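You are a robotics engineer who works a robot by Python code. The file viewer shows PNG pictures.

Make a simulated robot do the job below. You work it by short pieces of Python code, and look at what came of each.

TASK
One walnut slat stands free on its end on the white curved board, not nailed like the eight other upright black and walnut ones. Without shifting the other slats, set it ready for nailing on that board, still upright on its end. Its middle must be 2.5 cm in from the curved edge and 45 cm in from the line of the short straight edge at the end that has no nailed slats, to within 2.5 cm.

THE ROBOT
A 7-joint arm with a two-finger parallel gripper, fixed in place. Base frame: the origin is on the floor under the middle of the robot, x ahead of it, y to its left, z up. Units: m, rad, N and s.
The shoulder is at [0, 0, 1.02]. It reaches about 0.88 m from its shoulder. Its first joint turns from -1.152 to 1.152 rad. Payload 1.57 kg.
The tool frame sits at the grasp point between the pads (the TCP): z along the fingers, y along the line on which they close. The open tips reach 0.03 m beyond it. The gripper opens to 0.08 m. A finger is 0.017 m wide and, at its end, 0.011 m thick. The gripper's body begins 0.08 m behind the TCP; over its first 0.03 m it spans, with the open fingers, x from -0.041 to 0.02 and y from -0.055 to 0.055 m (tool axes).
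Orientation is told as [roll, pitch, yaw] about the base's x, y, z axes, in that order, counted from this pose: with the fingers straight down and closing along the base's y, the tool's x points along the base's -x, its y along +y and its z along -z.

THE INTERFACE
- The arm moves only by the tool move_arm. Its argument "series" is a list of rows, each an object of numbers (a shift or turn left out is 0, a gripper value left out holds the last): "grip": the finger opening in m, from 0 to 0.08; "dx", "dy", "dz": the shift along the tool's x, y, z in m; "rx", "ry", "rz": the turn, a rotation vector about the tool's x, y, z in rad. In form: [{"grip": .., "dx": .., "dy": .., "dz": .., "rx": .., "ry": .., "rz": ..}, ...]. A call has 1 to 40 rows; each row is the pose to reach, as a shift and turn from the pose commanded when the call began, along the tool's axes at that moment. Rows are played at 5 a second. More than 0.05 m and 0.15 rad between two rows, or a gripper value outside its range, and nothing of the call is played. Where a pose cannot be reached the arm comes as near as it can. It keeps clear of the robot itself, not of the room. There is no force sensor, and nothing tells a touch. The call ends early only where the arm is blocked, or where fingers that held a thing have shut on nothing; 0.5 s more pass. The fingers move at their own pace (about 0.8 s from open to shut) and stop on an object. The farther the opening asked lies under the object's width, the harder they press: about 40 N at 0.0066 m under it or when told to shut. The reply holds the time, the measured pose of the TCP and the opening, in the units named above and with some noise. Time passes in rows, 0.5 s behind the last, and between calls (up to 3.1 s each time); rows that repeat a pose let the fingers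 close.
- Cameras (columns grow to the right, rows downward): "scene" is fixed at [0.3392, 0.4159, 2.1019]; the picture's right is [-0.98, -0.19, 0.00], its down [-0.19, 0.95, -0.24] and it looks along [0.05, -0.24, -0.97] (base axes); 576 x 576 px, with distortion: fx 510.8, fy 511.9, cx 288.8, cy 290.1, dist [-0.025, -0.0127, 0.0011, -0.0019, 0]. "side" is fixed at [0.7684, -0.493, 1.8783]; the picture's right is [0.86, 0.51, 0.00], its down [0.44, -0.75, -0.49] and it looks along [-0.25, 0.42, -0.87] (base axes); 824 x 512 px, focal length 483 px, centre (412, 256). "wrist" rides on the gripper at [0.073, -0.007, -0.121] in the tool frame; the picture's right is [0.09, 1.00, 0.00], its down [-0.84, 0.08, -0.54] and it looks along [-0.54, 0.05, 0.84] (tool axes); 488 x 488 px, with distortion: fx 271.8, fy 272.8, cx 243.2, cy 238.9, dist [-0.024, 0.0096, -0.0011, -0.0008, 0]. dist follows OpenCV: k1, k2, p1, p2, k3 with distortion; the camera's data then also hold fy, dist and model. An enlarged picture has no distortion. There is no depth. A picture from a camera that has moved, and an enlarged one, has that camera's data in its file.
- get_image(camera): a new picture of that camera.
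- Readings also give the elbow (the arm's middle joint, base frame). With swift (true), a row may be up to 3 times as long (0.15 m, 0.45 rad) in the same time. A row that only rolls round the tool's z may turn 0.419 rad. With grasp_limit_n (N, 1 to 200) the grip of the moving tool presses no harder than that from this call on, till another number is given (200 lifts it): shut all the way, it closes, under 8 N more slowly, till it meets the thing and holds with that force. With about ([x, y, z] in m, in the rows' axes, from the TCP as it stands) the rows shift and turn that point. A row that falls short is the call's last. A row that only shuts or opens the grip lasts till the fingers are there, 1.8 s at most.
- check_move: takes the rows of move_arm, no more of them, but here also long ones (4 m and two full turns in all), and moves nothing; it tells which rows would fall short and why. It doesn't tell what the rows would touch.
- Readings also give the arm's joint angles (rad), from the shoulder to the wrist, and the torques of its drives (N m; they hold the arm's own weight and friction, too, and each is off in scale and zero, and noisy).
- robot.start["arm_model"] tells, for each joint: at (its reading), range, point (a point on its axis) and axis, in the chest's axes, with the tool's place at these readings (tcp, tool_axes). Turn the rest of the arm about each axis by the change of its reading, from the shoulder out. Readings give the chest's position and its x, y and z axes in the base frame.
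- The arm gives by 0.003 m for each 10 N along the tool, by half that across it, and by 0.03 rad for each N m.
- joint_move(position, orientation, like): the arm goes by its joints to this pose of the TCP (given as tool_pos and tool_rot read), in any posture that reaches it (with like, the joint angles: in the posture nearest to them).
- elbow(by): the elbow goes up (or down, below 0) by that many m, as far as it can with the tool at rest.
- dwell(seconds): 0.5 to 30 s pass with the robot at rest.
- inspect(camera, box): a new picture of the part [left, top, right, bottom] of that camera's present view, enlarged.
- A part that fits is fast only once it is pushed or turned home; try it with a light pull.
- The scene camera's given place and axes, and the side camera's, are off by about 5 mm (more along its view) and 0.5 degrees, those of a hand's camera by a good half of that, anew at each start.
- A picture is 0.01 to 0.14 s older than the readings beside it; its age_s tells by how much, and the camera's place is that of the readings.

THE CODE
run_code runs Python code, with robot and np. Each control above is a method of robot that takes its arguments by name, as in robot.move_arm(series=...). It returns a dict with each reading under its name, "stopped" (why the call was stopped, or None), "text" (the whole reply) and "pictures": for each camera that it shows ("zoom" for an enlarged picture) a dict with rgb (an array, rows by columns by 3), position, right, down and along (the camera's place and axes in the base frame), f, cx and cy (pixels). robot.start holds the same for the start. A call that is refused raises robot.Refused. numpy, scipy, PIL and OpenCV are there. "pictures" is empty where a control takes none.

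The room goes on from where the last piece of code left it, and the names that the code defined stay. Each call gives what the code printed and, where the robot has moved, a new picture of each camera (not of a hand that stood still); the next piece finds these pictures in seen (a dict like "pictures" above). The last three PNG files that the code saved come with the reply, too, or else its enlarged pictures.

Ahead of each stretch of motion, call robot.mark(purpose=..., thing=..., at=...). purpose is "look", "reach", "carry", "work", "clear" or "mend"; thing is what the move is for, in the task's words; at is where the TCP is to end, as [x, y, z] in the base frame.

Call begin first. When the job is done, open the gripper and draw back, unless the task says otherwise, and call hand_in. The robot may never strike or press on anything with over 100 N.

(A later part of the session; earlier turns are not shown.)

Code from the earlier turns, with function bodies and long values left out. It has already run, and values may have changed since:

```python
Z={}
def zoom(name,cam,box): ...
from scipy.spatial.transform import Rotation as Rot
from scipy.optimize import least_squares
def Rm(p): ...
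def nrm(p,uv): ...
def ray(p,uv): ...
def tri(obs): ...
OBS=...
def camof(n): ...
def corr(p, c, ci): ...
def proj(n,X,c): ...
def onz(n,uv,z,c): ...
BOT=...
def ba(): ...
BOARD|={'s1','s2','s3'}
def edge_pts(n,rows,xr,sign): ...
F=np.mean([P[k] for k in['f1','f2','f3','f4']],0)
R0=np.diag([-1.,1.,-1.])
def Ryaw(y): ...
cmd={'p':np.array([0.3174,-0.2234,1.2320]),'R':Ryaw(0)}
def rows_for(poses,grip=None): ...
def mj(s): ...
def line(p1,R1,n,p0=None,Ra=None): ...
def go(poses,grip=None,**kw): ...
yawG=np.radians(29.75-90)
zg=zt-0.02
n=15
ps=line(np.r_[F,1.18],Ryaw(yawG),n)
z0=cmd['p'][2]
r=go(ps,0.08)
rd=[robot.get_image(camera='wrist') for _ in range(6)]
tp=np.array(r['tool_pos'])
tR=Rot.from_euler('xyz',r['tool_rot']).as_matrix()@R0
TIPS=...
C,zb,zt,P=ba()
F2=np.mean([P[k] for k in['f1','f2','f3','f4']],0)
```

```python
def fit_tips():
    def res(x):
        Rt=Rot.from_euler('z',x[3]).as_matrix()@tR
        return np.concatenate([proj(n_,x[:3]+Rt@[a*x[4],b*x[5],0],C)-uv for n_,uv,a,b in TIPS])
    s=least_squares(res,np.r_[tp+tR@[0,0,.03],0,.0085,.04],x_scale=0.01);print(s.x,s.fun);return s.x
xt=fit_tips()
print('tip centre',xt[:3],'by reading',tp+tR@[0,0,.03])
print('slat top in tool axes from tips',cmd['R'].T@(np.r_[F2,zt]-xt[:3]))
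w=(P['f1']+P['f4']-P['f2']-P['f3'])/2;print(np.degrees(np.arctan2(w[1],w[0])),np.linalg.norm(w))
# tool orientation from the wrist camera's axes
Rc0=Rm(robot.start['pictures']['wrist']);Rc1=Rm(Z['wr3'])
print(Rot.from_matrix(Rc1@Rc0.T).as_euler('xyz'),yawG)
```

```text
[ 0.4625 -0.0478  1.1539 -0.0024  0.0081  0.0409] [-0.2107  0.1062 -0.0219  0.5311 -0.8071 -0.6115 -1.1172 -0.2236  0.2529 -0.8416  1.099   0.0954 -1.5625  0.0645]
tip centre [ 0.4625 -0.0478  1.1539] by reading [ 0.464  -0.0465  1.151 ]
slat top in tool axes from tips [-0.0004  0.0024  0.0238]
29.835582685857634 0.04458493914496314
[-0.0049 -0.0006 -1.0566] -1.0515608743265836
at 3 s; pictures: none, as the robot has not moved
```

```python
G=cmd['p']+cmd['R']@[-0.0004,0.0024,0.072]
robot.mark(purpose='reach',thing='the free walnut slat',at=[float(v) for v in G])
n=7
r=go(line(G,cmd['R'],n),[0.08,0.08,0.08,0.076,0.072,0.068,0.064])
zoom('wr4','wrist',[140,150,340,350]);
zoom('sc8','scene',[222,135,322,235]);
zoom('si9','side',[345,170,445,270]);
```

```text
time: 4.9
tool_pos: [0.4659, -0.0459, 1.1073]
tool_rot: [0.001, -0.002, -1.052]
opening: 0.0639
joint angles: [0.098, 0.375, 0.091, 1.257, -0.003, 1.415, 0.955]
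joint torques: [0.63, -11.26, -8.06, -2.81, -0.05, -0.02, 0.02]
elbow: [0.1767, -0.0177, 1.3445]
joints allow a turn about the tool's z of: [1.92, -3.84]
chest position: [0.0005, -0.0, 1.0206]
chest axes: [[1.0, 0.0, 0.0], [0.0, 1.0, 0.0], [0.0, 0.0, 1.0]]
stopped None cmd [ 0.4668 -0.0473  1.108 ]
wr4 (488, 488, 3) {'position': array([0.4238, 0.0135, 1.2275]), 'right': array([ 0.8192,  0.5735, -0.0017]), 'down': array([ 0.4814, -0.6861,  0.5455]), 'along': array([ 0.3118, -0.4477, -0.8381]), 'f': 658.5, 'cx': 251.4, 'cy': 216.4, 'age_s': 0.046}
sc8 (576, 576, 3) {'position': array([0.3392, 0.4159, 2.1019]), 'right': array([-0.9811, -0.1934,  0.    ]), 'down': array([-0.1877,  0.9522, -0.241 ]), 'along': array([ 0.0466, -0.2364, -0.9705]), 'f': 2931.0, 'cx': 383.8, 'cy': 891.3, 'age_s': 0.079}
si9 (512, 824, 3) {'position': array([ 0.7684, -0.493 ,  1.8783]), 'right': array([0.8619, 0.5072, 0.    ]), 'down': array([ 0.4429, -0.7527, -0.4872]), 'along': array([-0.2471,  0.4199, -0.8733]), 'f': 2471.6, 'cx': 499.0, 'cy': 440.3, 'age_s': 0.118}
at 5 s; pictures: scene, wrist, side, wr4.png, sc8.png, si9.png
```

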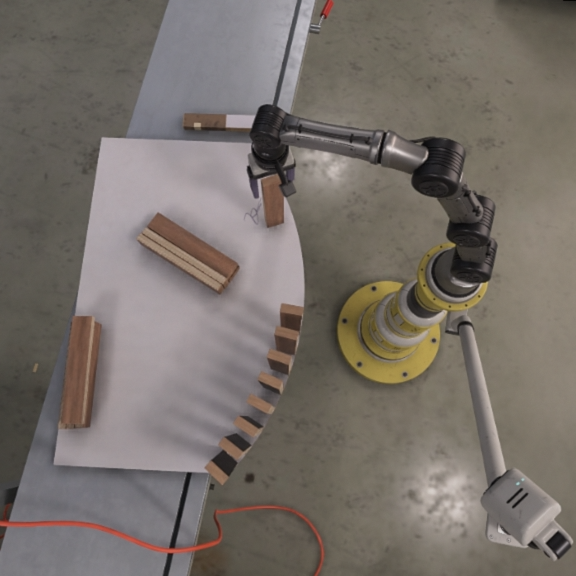

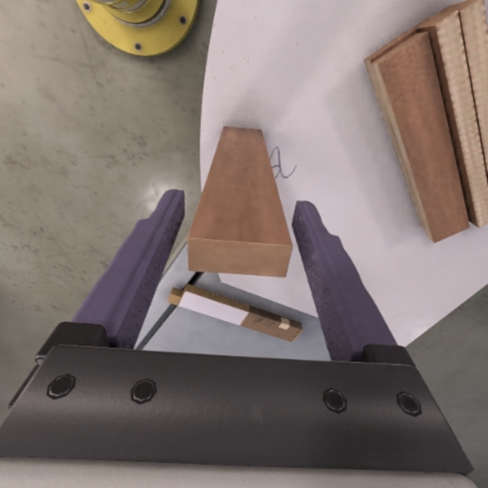

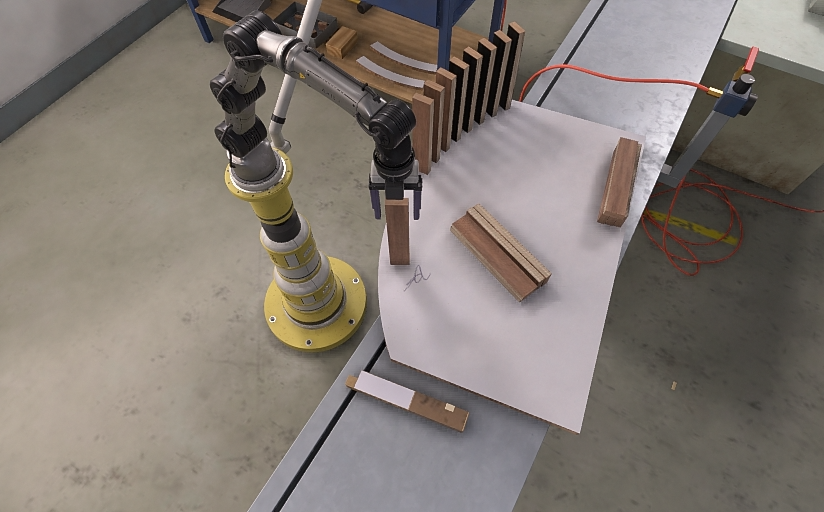

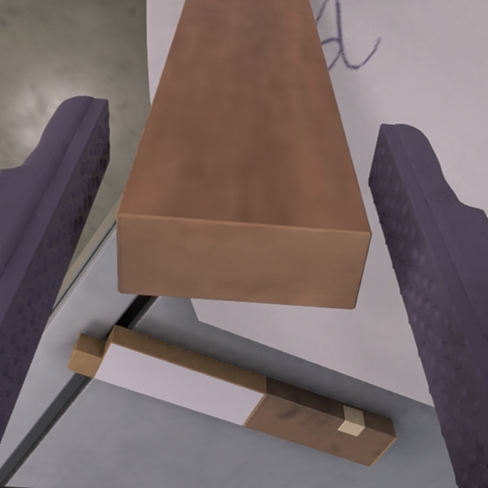

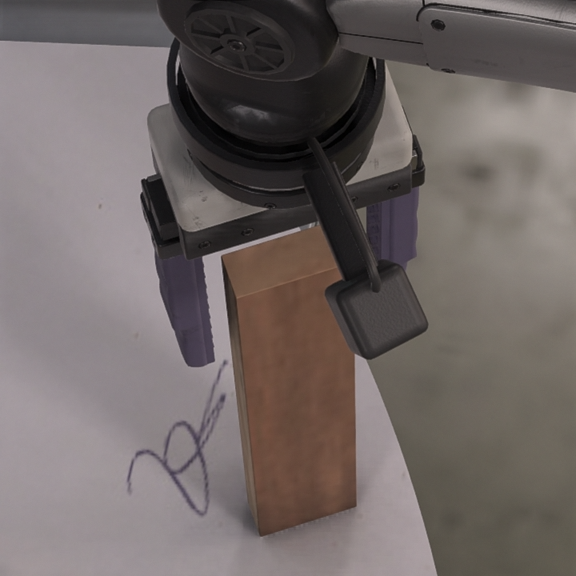

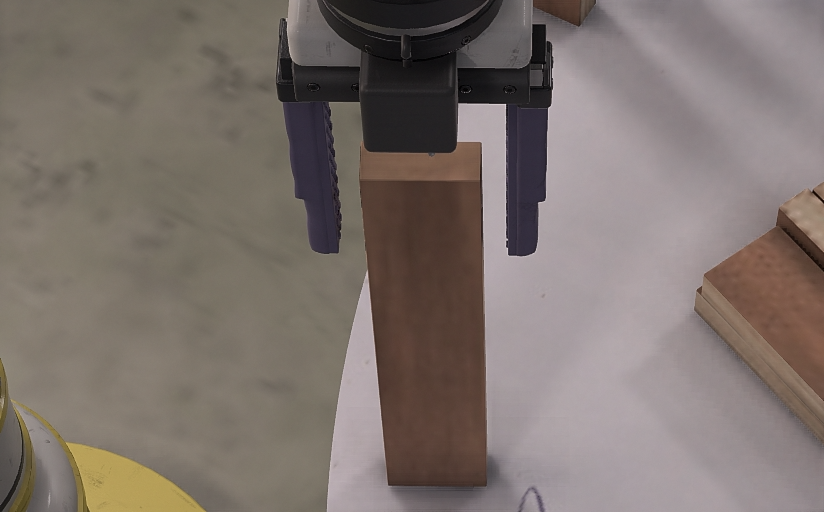

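```python
rG=r
r=go([(cmd['p'],cmd['R'])],0.0,grasp_limit_n=25)
zoom('wr5','wrist',[140,100,340,300]);
zoom('sc9','scene',[222,135,322,235]);
zoom('si10','side',[345,170,445,270]);
```

```text
time: 6.2
tool_pos: [0.4658, -0.046, 1.1074]
tool_rot: [0.001, -0.002, -1.052]
opening: 0.0447
joint angles: [0.098, 0.375, 0.091, 1.258, -0.003, 1.415, 0.955]
joint torques: [0.5, -10.16, -8.18, -3.26, -0.1, 0.07, 0.01]
elbow: [0.1767, -0.0177, 1.3445]
joints allow a turn about the tool's z of: [1.92, -3.84]
chest position: [0.0005, -0.0, 1.0206]
chest axes: [[1.0, 0.0, 0.0], [0.0, 1.0, 0.0], [0.0, 0.0, 1.0]]
stopped None cmd [ 0.4668 -0.0473  1.108 ]
wr5 (488, 488, 3) {'position': array([0.4238, 0.0134, 1.2276]), 'right': array([ 0.8193,  0.5734, -0.0015]), 'down': array([ 0.4812, -0.686 ,  0.5459]), 'along': array([ 0.312 , -0.4479, -0.8379]), 'f': 658.5, 'cx': 251.4, 'cy': 338.5, 'age_s': 0.042}
sc9 (576, 576, 3) {'position': array([0.3392, 0.4159, 2.1019]), 'right': array([-0.9811, -0.1934,  0.    ]), 'down': array([-0.1877,  0.9522, -0.241 ]), 'along': array([ 0.0466, -0.2364, -0.9705]), 'f': 2931.0, 'cx': 383.8, 'cy': 891.3, 'age_s': 0.109}
si10 (512, 824, 3) {'position': array([ 0.7684, -0.493 ,  1.8783]), 'right': array([0.8619, 0.5072, 0.    ]), 'down': array([ 0.4429, -0.7527, -0.4872]), 'along': array([-0.2471,  0.4199, -0.8733]), 'f': 2471.6, 'cx': 499.0, 'cy': 440.3, 'age_s': 0.08}
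at 6 s; pictures: scene, wrist, side, wr5.png, sc9.png, si10.png
```

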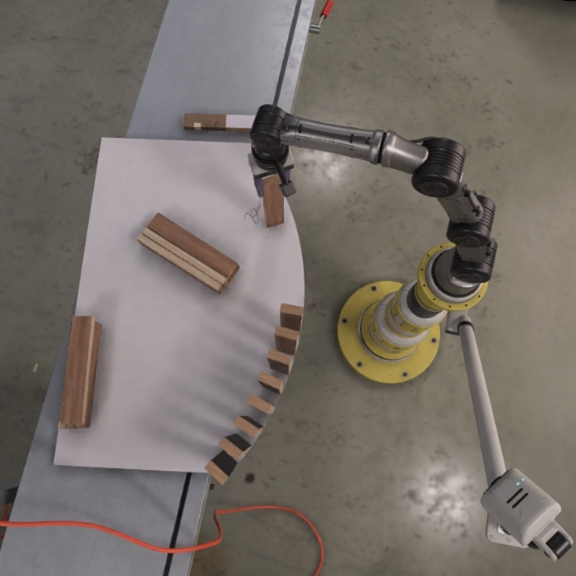

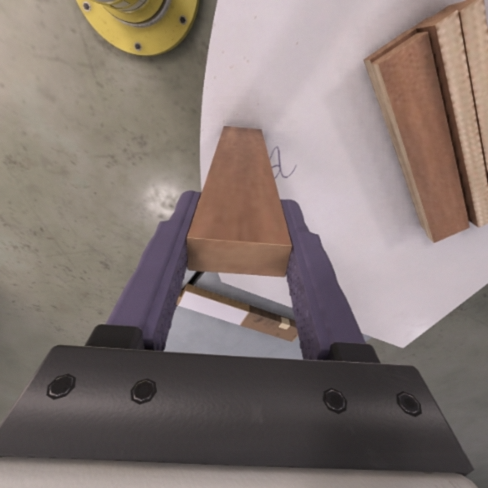

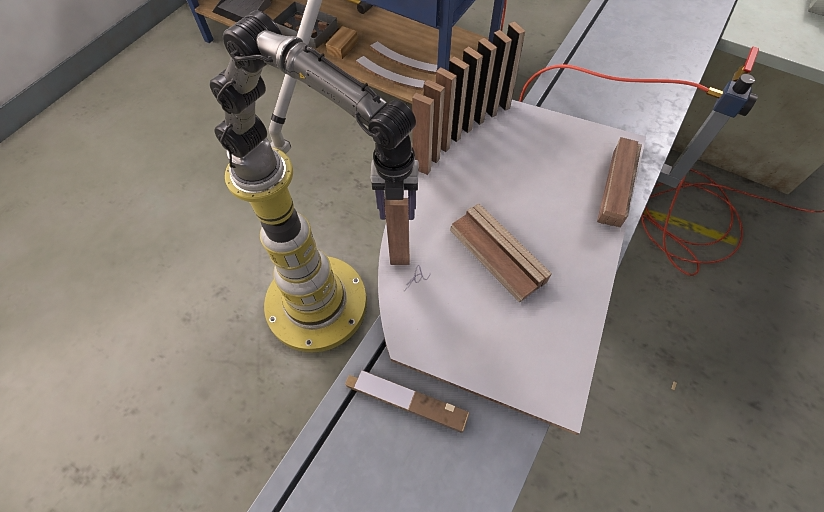

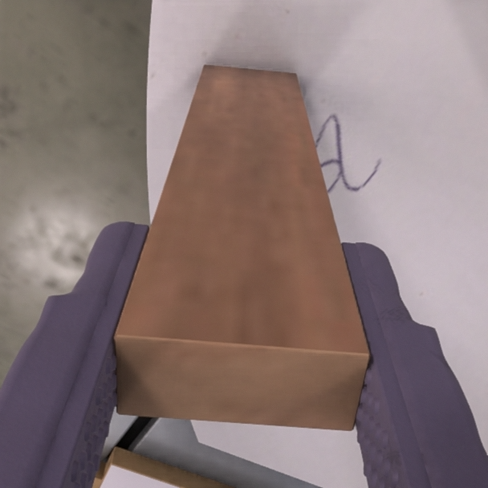

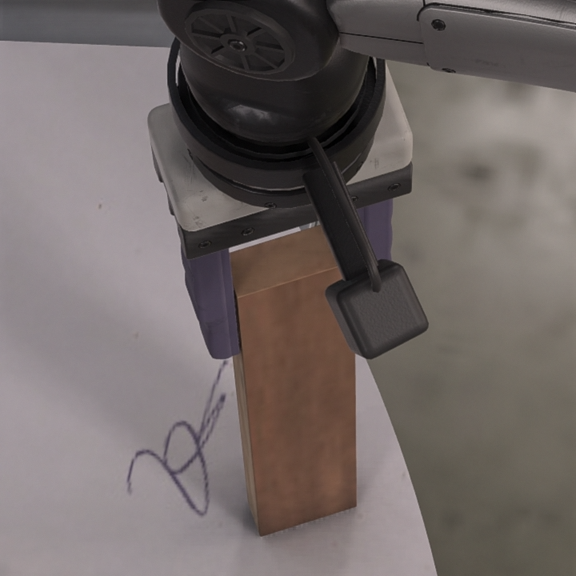

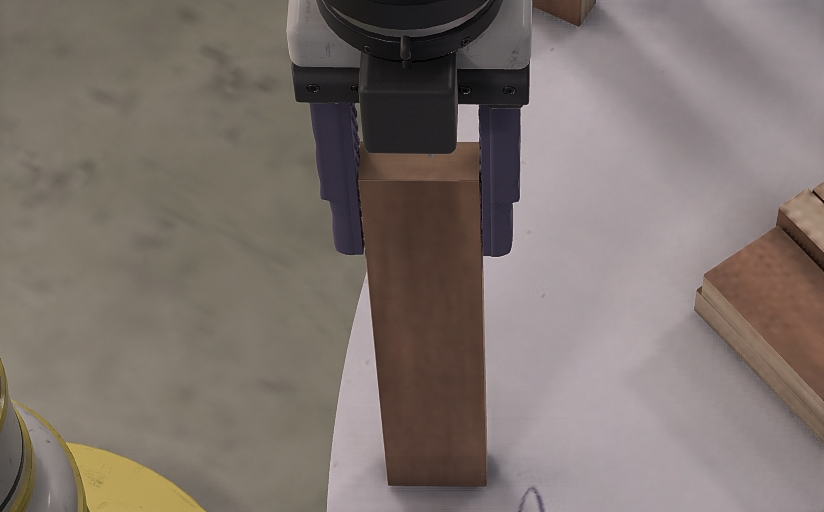

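```python
E=np.array(edge_pts('sc6',range(5,520,15),lambda v:(320,420),-1)+edge_pts('sc1',range(350,570,15),lambda v:(338,430),-1)+edge_pts('si3',range(5,290,15),lambda v:(int(303+v*0.17)-8,int(303+v*0.2)+8),1))
s=least_squares(lambda x:np.hypot(*(E-x[:2]).T)-x[2],[1,0.2,0.6],loss='soft_l1',f_scale=0.001);cc,RR=s.x[:2],s.x[2]
u=(P['bB']-P['bA']);u/=np.linalg.norm(u);nv=np.array([-u[1],u[0]])
N1=np.mean([P['n1'+k] for k in 'abcd'],0)
T=least_squares(lambda X:[(X-P['bA'])@nv-0.45,RR-np.linalg.norm(X-cc)-0.0255],N1).x
angT=np.arctan2(*(cc-T)[::-1]);print(T,np.degrees(angT),N1,'stack corner',onz('sc6',(28,305),zb+0.02,C))
dyaw=angT-np.radians(29.8)
RT=Rot.from_euler('z',dyaw).as_matrix()@cmd['R']
G=cmd['p'].copy();RG=cmd['R'].copy()
PT=np.r_[G[:2]+T-F2,G[2]]
print(PT)
n=18;ps=[]
for i in range(1,n+1):
    s_=i/n
    h=mj(np.clip((s_-0.12)/0.88,0,1))
    z=0.025*mj(np.clip(s_/0.3,0,1))-0.017*mj(np.clip((s_-0.65)/0.35,0,1))
    ps.append((G+(PT-G)*h+[0,0,z],Rot.from_euler('z',dyaw*h).as_matrix()@RG))
print(robot.check_move(series=rows_for(ps))['text'])
robot.mark(purpose='carry',thing='the free walnut slat',at=[float(v) for v in PT])
r=go(ps)
zoom('wr6','wrist',[140,100,340,300]);
zoom('sc10','scene',[240,245,340,345]);
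zoom('si11','side',[365,95,465,195]);
```

```text
[0.3759 0.1717] 5.16566859888894 [0.3716 0.2139] stack corner [0.5219 0.0923 0.9111]
[0.378  0.1714 1.108 ]
every row is in reach
time: 9.9
tool_pos: [0.3782, 0.1702, 1.1163]
tool_rot: [-0.002, -0.001, -1.48]
opening: 0.0447
joint angles: [-0.424, 0.201, 0.136, 1.431, 0.0, 1.375, 1.904]
joint torques: [0.11, -9.59, -7.55, -3.15, 0.0, -0.06, 0.07]
elbow: [0.1141, 0.0509, 1.3659]
joints allow a turn about the tool's z of: [1.047, -4.887]
chest position: [0.0005, -0.0, 1.0206]
chest axes: [[1.0, 0.0, 0.0], [0.0, 1.0, 0.0], [0.0, 0.0, 1.0]]
stopped None cmd [0.378  0.1714 1.116 ]
wr6 (488, 488, 3) {'position': array([0.3642, 0.2431, 1.2377]), 'right': array([ 0.9829,  0.1839, -0.0016]), 'down': array([ 0.1553, -0.8257,  0.5423]), 'along': array([ 0.0985, -0.5333, -0.8402]), 'f': 658.5, 'cx': 251.4, 'cy': 338.5, 'age_s': 0.031}
sc10 (576, 576, 3) {'position': array([0.3392, 0.4159, 2.1019]), 'right': array([-0.9811, -0.1934,  0.    ]), 'down': array([-0.1877,  0.9522, -0.241 ]), 'along': array([ 0.0466, -0.2364, -0.9705]), 'f': 2940.7, 'cx': 280.8, 'cy': 259.9, 'age_s': 0.131}
si11 (512, 824, 3) {'position': array([ 0.7684, -0.493 ,  1.8783]), 'right': array([0.8619, 0.5072, 0.    ]), 'down': array([ 0.4429, -0.7527, -0.4872]), 'along': array([-0.2471,  0.4199, -0.8733]), 'f': 2471.6, 'cx': 396.6, 'cy': 824.3, 'age_s': 0.103}
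at 10 s; pictures: scene, wrist, side, wr6.png, sc10.png, si11.png
```

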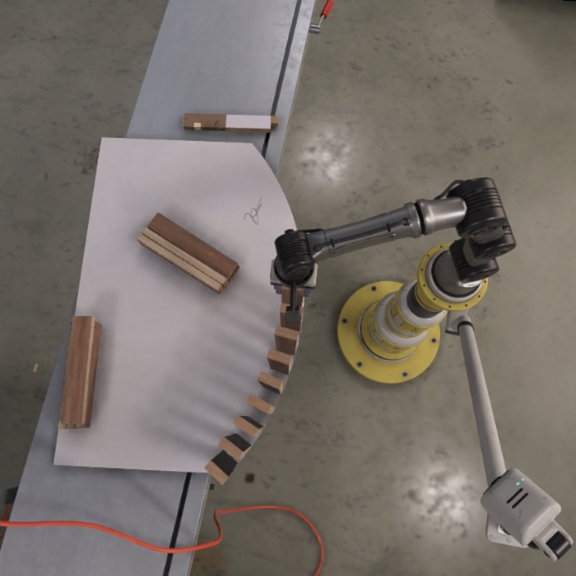

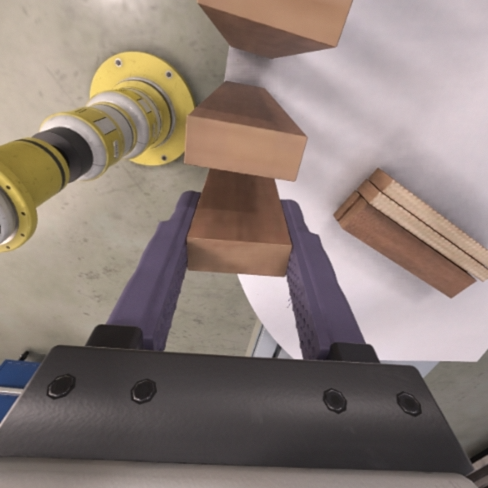

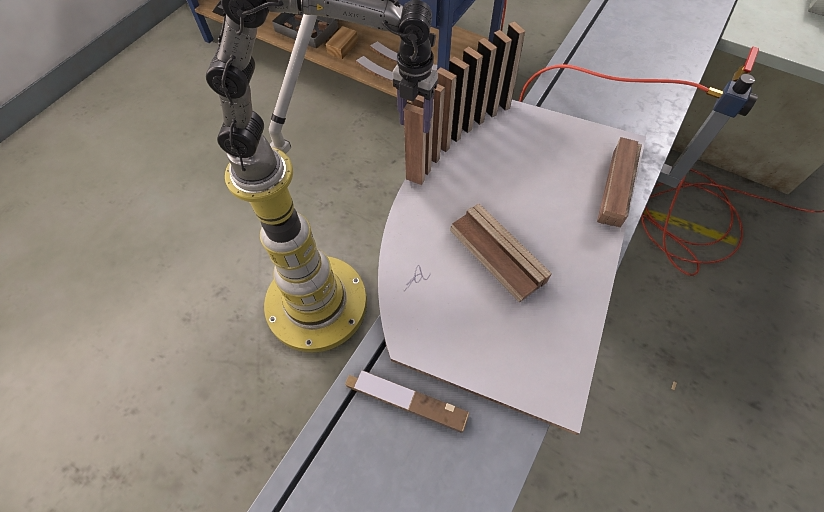

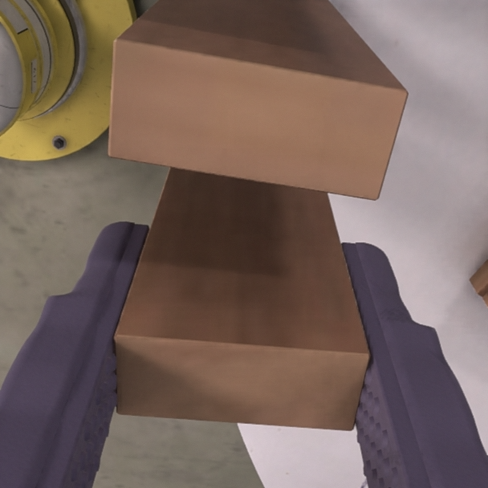

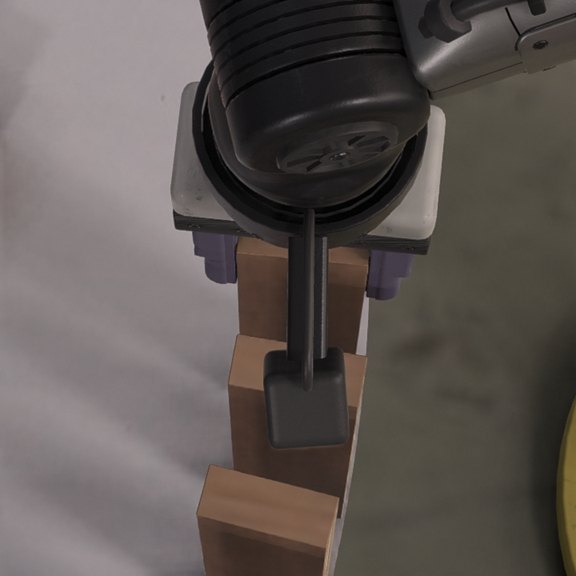

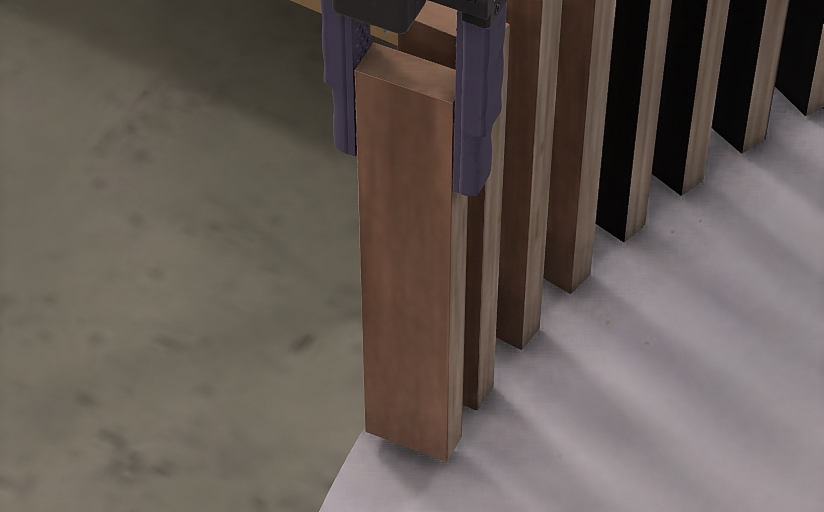

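```python
def meas(X): return (X[:2]-P['bA'])@nv, RR-np.linalg.norm(X[:2]-cc)
h=0.0088
for nm,top,bot in [('outer',(355,69),(366,432)),('inner',(452,102),(447,462))]:
    a=onz('si11',top,zt+h,C);b=onz('si11',bot,zb+h,C);print(nm,a,b,a-b,meas(b))
top=np.array([onz('wr6',uv,zt+h,C) for uv in [(116,335),(369,353),(354,430),(118,414)]]);print(top.mean(0),meas(top.mean(0)))
nn=np.array([onz('wr6',uv,zt,C) for uv in [(114,39),(408,91),(378,200),(108,155)]]);print(nn.mean(0),N1)
```

```text
outer [0.3556 0.1601 1.139 ] [0.3566 0.1599 0.8999] [-0.001   0.0002  0.239 ] (np.float64(0.4412347761620626), np.float64(0.005094085924672531))
inner [0.3994 0.1643 1.139 ] [0.4007 0.1643 0.8999] [-0.0012  0.      0.239 ] (np.float64(0.4388835655964455), np.float64(0.04936446106297754))
[0.3763 0.17   1.139 ] (np.float64(0.4482368343568298), np.float64(0.02573466821554171))
[0.3705 0.2144 1.1302] [0.3716 0.2139]
at 10 s; pictures: none, as the robot has not moved
```

```python
Pd=cmd['p']+[-0.0005,0.001,-0.0092]
robot.mark(purpose='carry',thing='the free walnut slat',at=[float(v) for v in Pd])
r=go(line(Pd,cmd['R'],4))
zoom('wr7','wrist',[140,100,340,300]);
zoom('si12','side',[365,95,465,195]);
zoom('si13','side',[395,160,435,200]);
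```

```text
time: 11.0
tool_pos: [0.377, 0.1724, 1.1073]
tool_rot: [-0.001, 0.001, -1.48]
opening: 0.0447
joint angles: [-0.429, 0.195, 0.15, 1.452, 0.0, 1.346, 1.909]
joint torques: [-0.05, -8.3, -7.59, -3.08, -0.15, 0.16, 0.07]
elbow: [0.1154, 0.0532, 1.3645]
joints allow a turn about the tool's z of: [1.047, -4.887]
chest position: [0.0005, -0.0, 1.0206]
chest axes: [[1.0, 0.0, 0.0], [0.0, 1.0, 0.0], [0.0, 0.0, 1.0]]
stopped None cmd [0.3775 0.1724 1.1068]
wr7 (488, 488, 3) {'position': array([0.3633, 0.2446, 1.2283]), 'right': array([ 0.9834,  0.1818, -0.0026]), 'down': array([ 0.1541, -0.8256,  0.5427]), 'along': array([ 0.0965, -0.5341, -0.8399]), 'f': 658.5, 'cx': 251.4, 'cy': 338.5, 'age_s': 0.045}
si12 (512, 824, 3) {'position': array([ 0.7684, -0.493 ,  1.8783]), 'right': array([0.8619, 0.5072, 0.    ]), 'down': array([ 0.4429, -0.7527, -0.4872]), 'along': array([-0.2471,  0.4199, -0.8733]), 'f': 2471.6, 'cx': 396.6, 'cy': 824.3, 'age_s': 0.083}
si13 (512, 824, 3) {'position': array([ 0.7684, -0.493 ,  1.8783]), 'right': array([0.8619, 0.5072, 0.    ]), 'down': array([ 0.4429, -0.7527, -0.4872]), 'along': array([-0.2471,  0.4199, -0.8733]), 'f': 6179.0, 'cx': 373.6, 'cy': 1228.8, 'age_s': 0.083}
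at 11 s; pictures: scene, wrist, side, wr7.png, si12.png, si13.png
```

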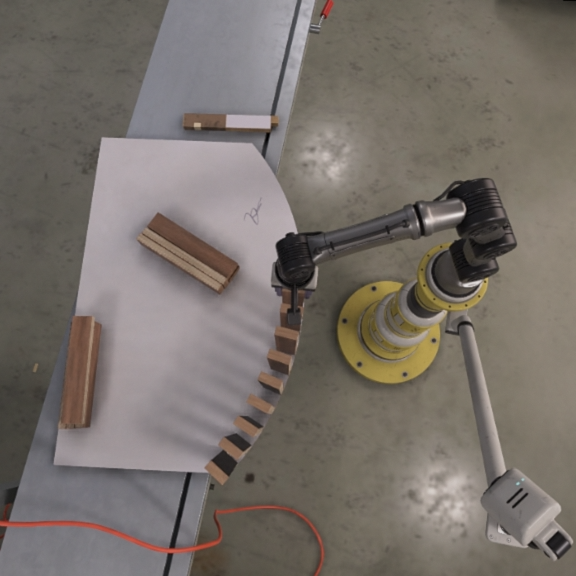

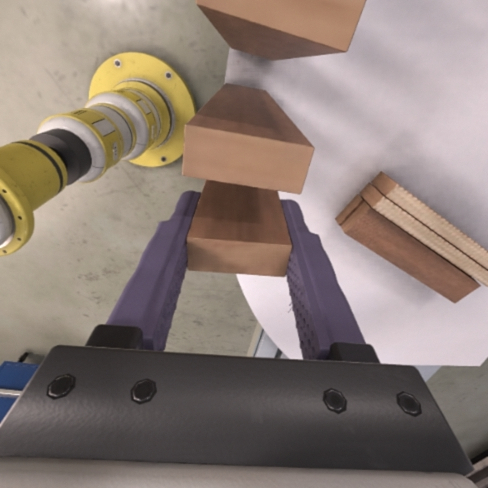

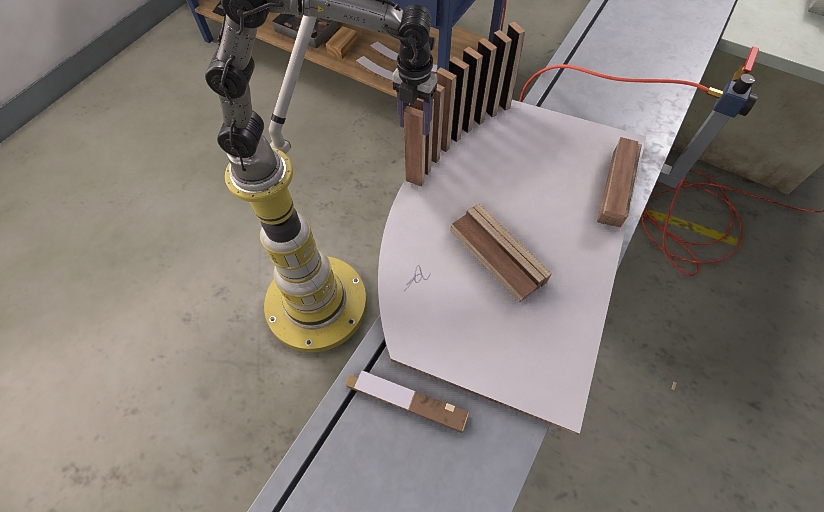

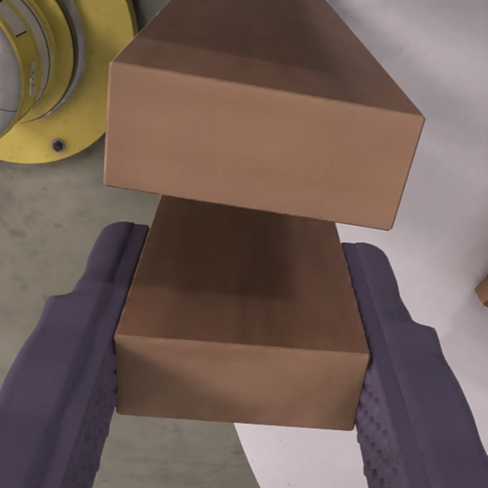

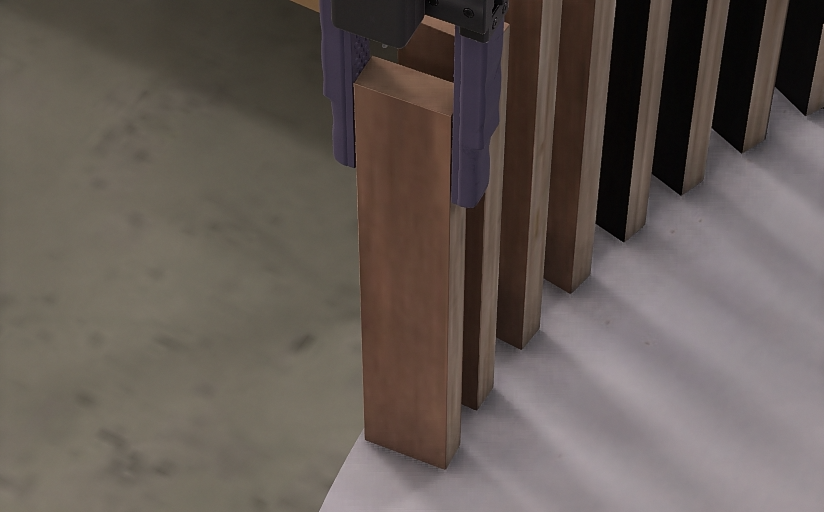

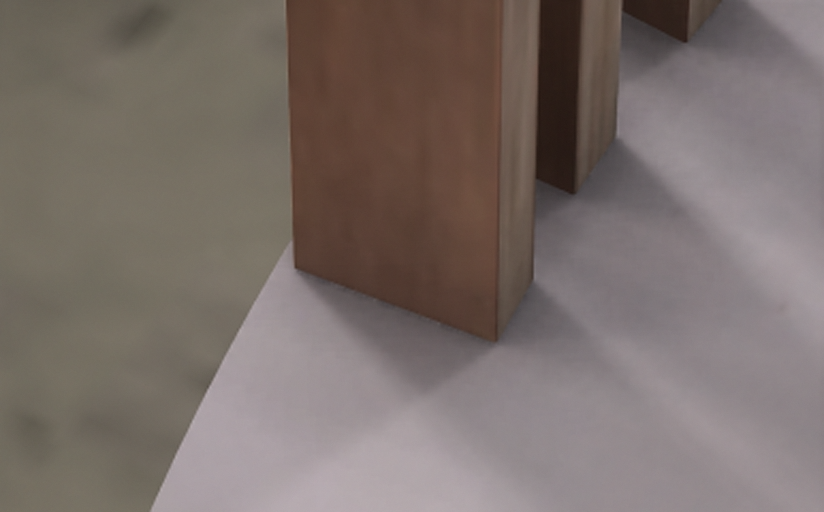

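```python
Pu=cmd['p']+[0,0,0.13]
robot.mark(purpose='clear',thing='the free walnut slat',at=[float(v) for v in Pu])
ps=[(cmd['p'].copy(),cmd['R'])]*3+line(Pu,cmd['R'],9)
r=go(ps,[0.049,0.058,0.072]+[0.08]*9)
zoom('wr8','wrist',[160,40,320,200]);
zoom('si14','side',[365,95,465,195]);
zoom('sc11','scene',[230,270,340,380]);
```

```text
time: 13.9
tool_pos: [0.3754, 0.1706, 1.2379]
tool_rot: [-0.001, -0.001, -1.48]
opening: 0.0802
joint angles: [-0.428, 0.325, -0.044, 1.059, -0.002, 1.803, 1.906]
joint torques: [0.78, -8.37, -6.84, -2.91, -0.05, 0.0, -0.01]
elbow: [0.1258, 0.0577, 1.364]
joints allow a turn about the tool's z of: [1.047, -4.887]
chest position: [0.0005, -0.0, 1.0206]
chest axes: [[1.0, 0.0, 0.0], [0.0, 1.0, 0.0], [0.0, 0.0, 1.0]]
stopped None cmd [0.3775 0.1724 1.2368]
wr8 (488, 488, 3) {'position': array([0.3621, 0.2426, 1.3588]), 'right': array([ 0.9833,  0.1819, -0.0009]), 'down': array([ 0.1533, -0.826 ,  0.5425]), 'along': array([ 0.0979, -0.5337, -0.84  ]), 'f': 821.2, 'cx': 253.1, 'cy': 604.5, 'age_s': 0.019}
si14 (512, 824, 3) {'position': array([ 0.7684, -0.493 ,  1.8783]), 'right': array([0.8619, 0.5072, 0.    ]), 'down': array([ 0.4429, -0.7527, -0.4872]), 'along': array([-0.2471,  0.4199, -0.8733]), 'f': 2471.6, 'cx': 396.6, 'cy': 824.3, 'age_s': 0.091}
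sc11 (576, 576, 3) {'position': array([0.3392, 0.4159, 2.1019]), 'right': array([-0.9811, -0.1934,  0.    ]), 'down': array([-0.1877,  0.9522, -0.241 ]), 'along': array([ 0.0466, -0.2364, -0.9705]), 'f': 2673.8, 'cx': 307.6, 'cy': 105.3, 'age_s': 0.119}
at 14 s; pictures: scene, wrist, side, wr8.png, si14.png, sc11.png
```

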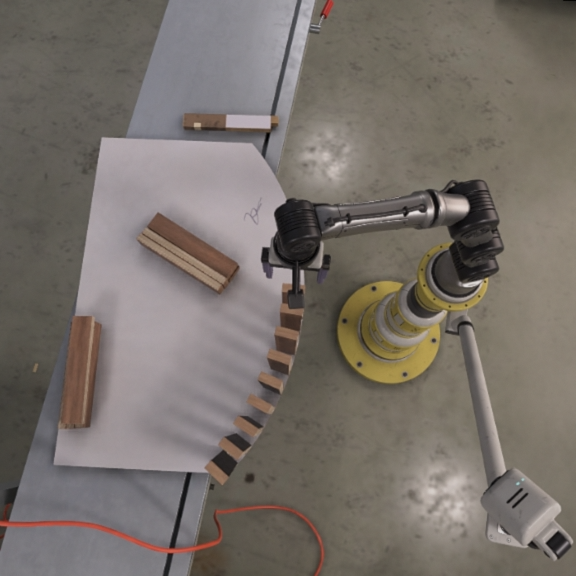

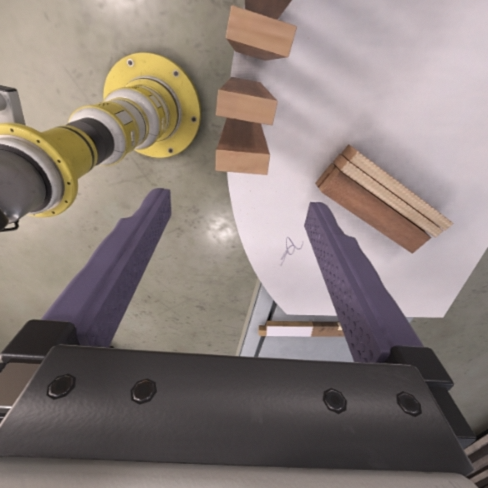

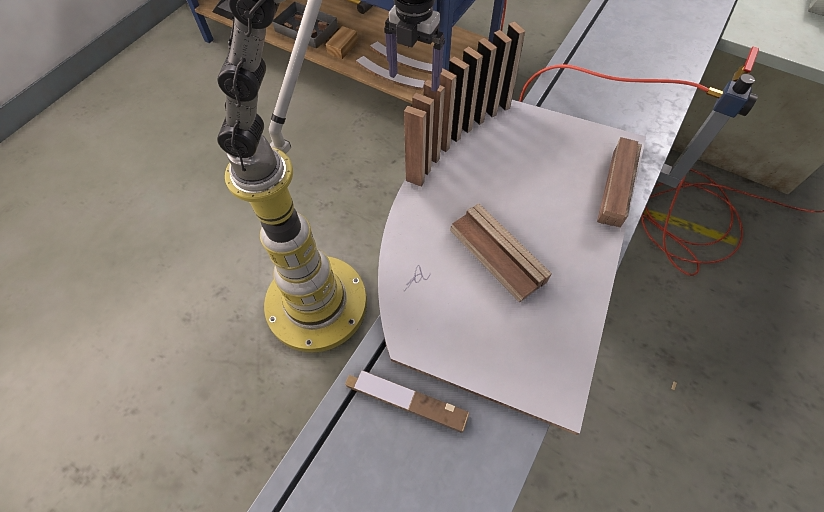

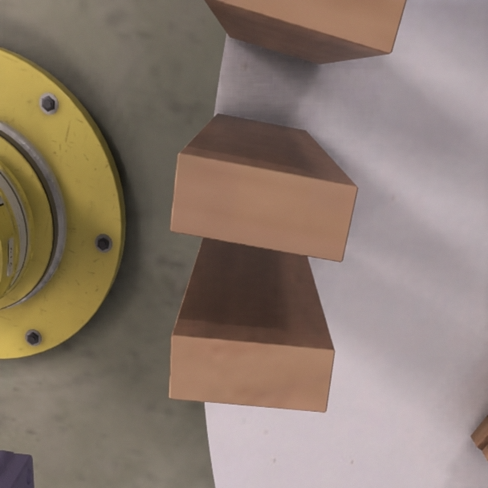

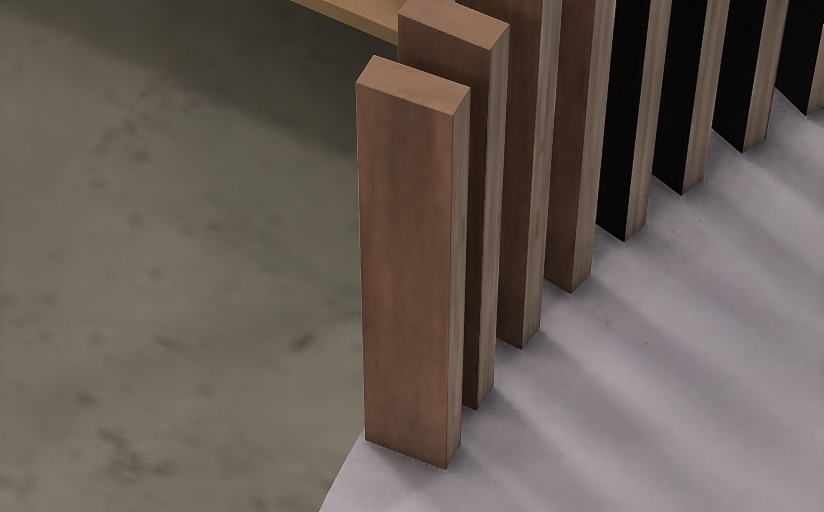

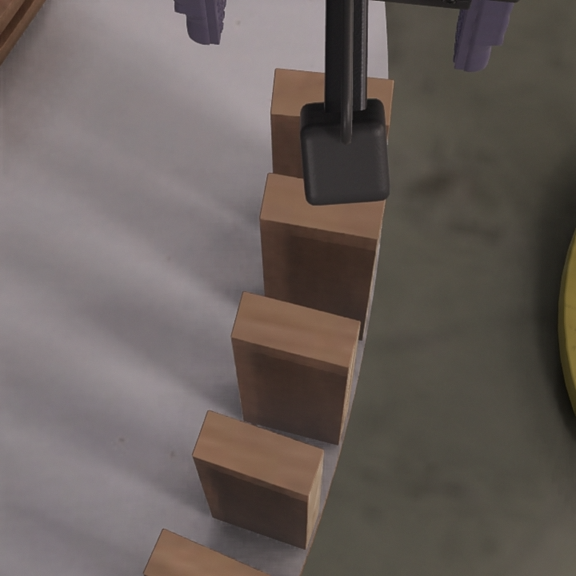

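```python
for n_,uvs in [('si14',[(356,82),(453,115),(470,88),(374,55)]),('wr8',[(172,335),(334,350),(326,412),(169,398)])]:
    m=np.mean([onz(n_,uv,zt,C) for uv in uvs],0);print(n_,m,meas(m))
print('lean',onz('si14',(356,82),zt,C)-onz('si14',(365,440),zb,C))
```

```text
si14 [0.3762 0.1723 1.1302] (np.float64(0.4505150555922316), np.float64(0.025846015348568896))
wr8 [0.3747 0.172  1.1302] (np.float64(0.45046093418135036), np.float64(0.024276916105382962))
lean [-0.0002  0.0005  0.239 ]
at 14 s; pictures: none, as the robot has not moved
```

Request:
hand_in()

```text
Handed in.
```

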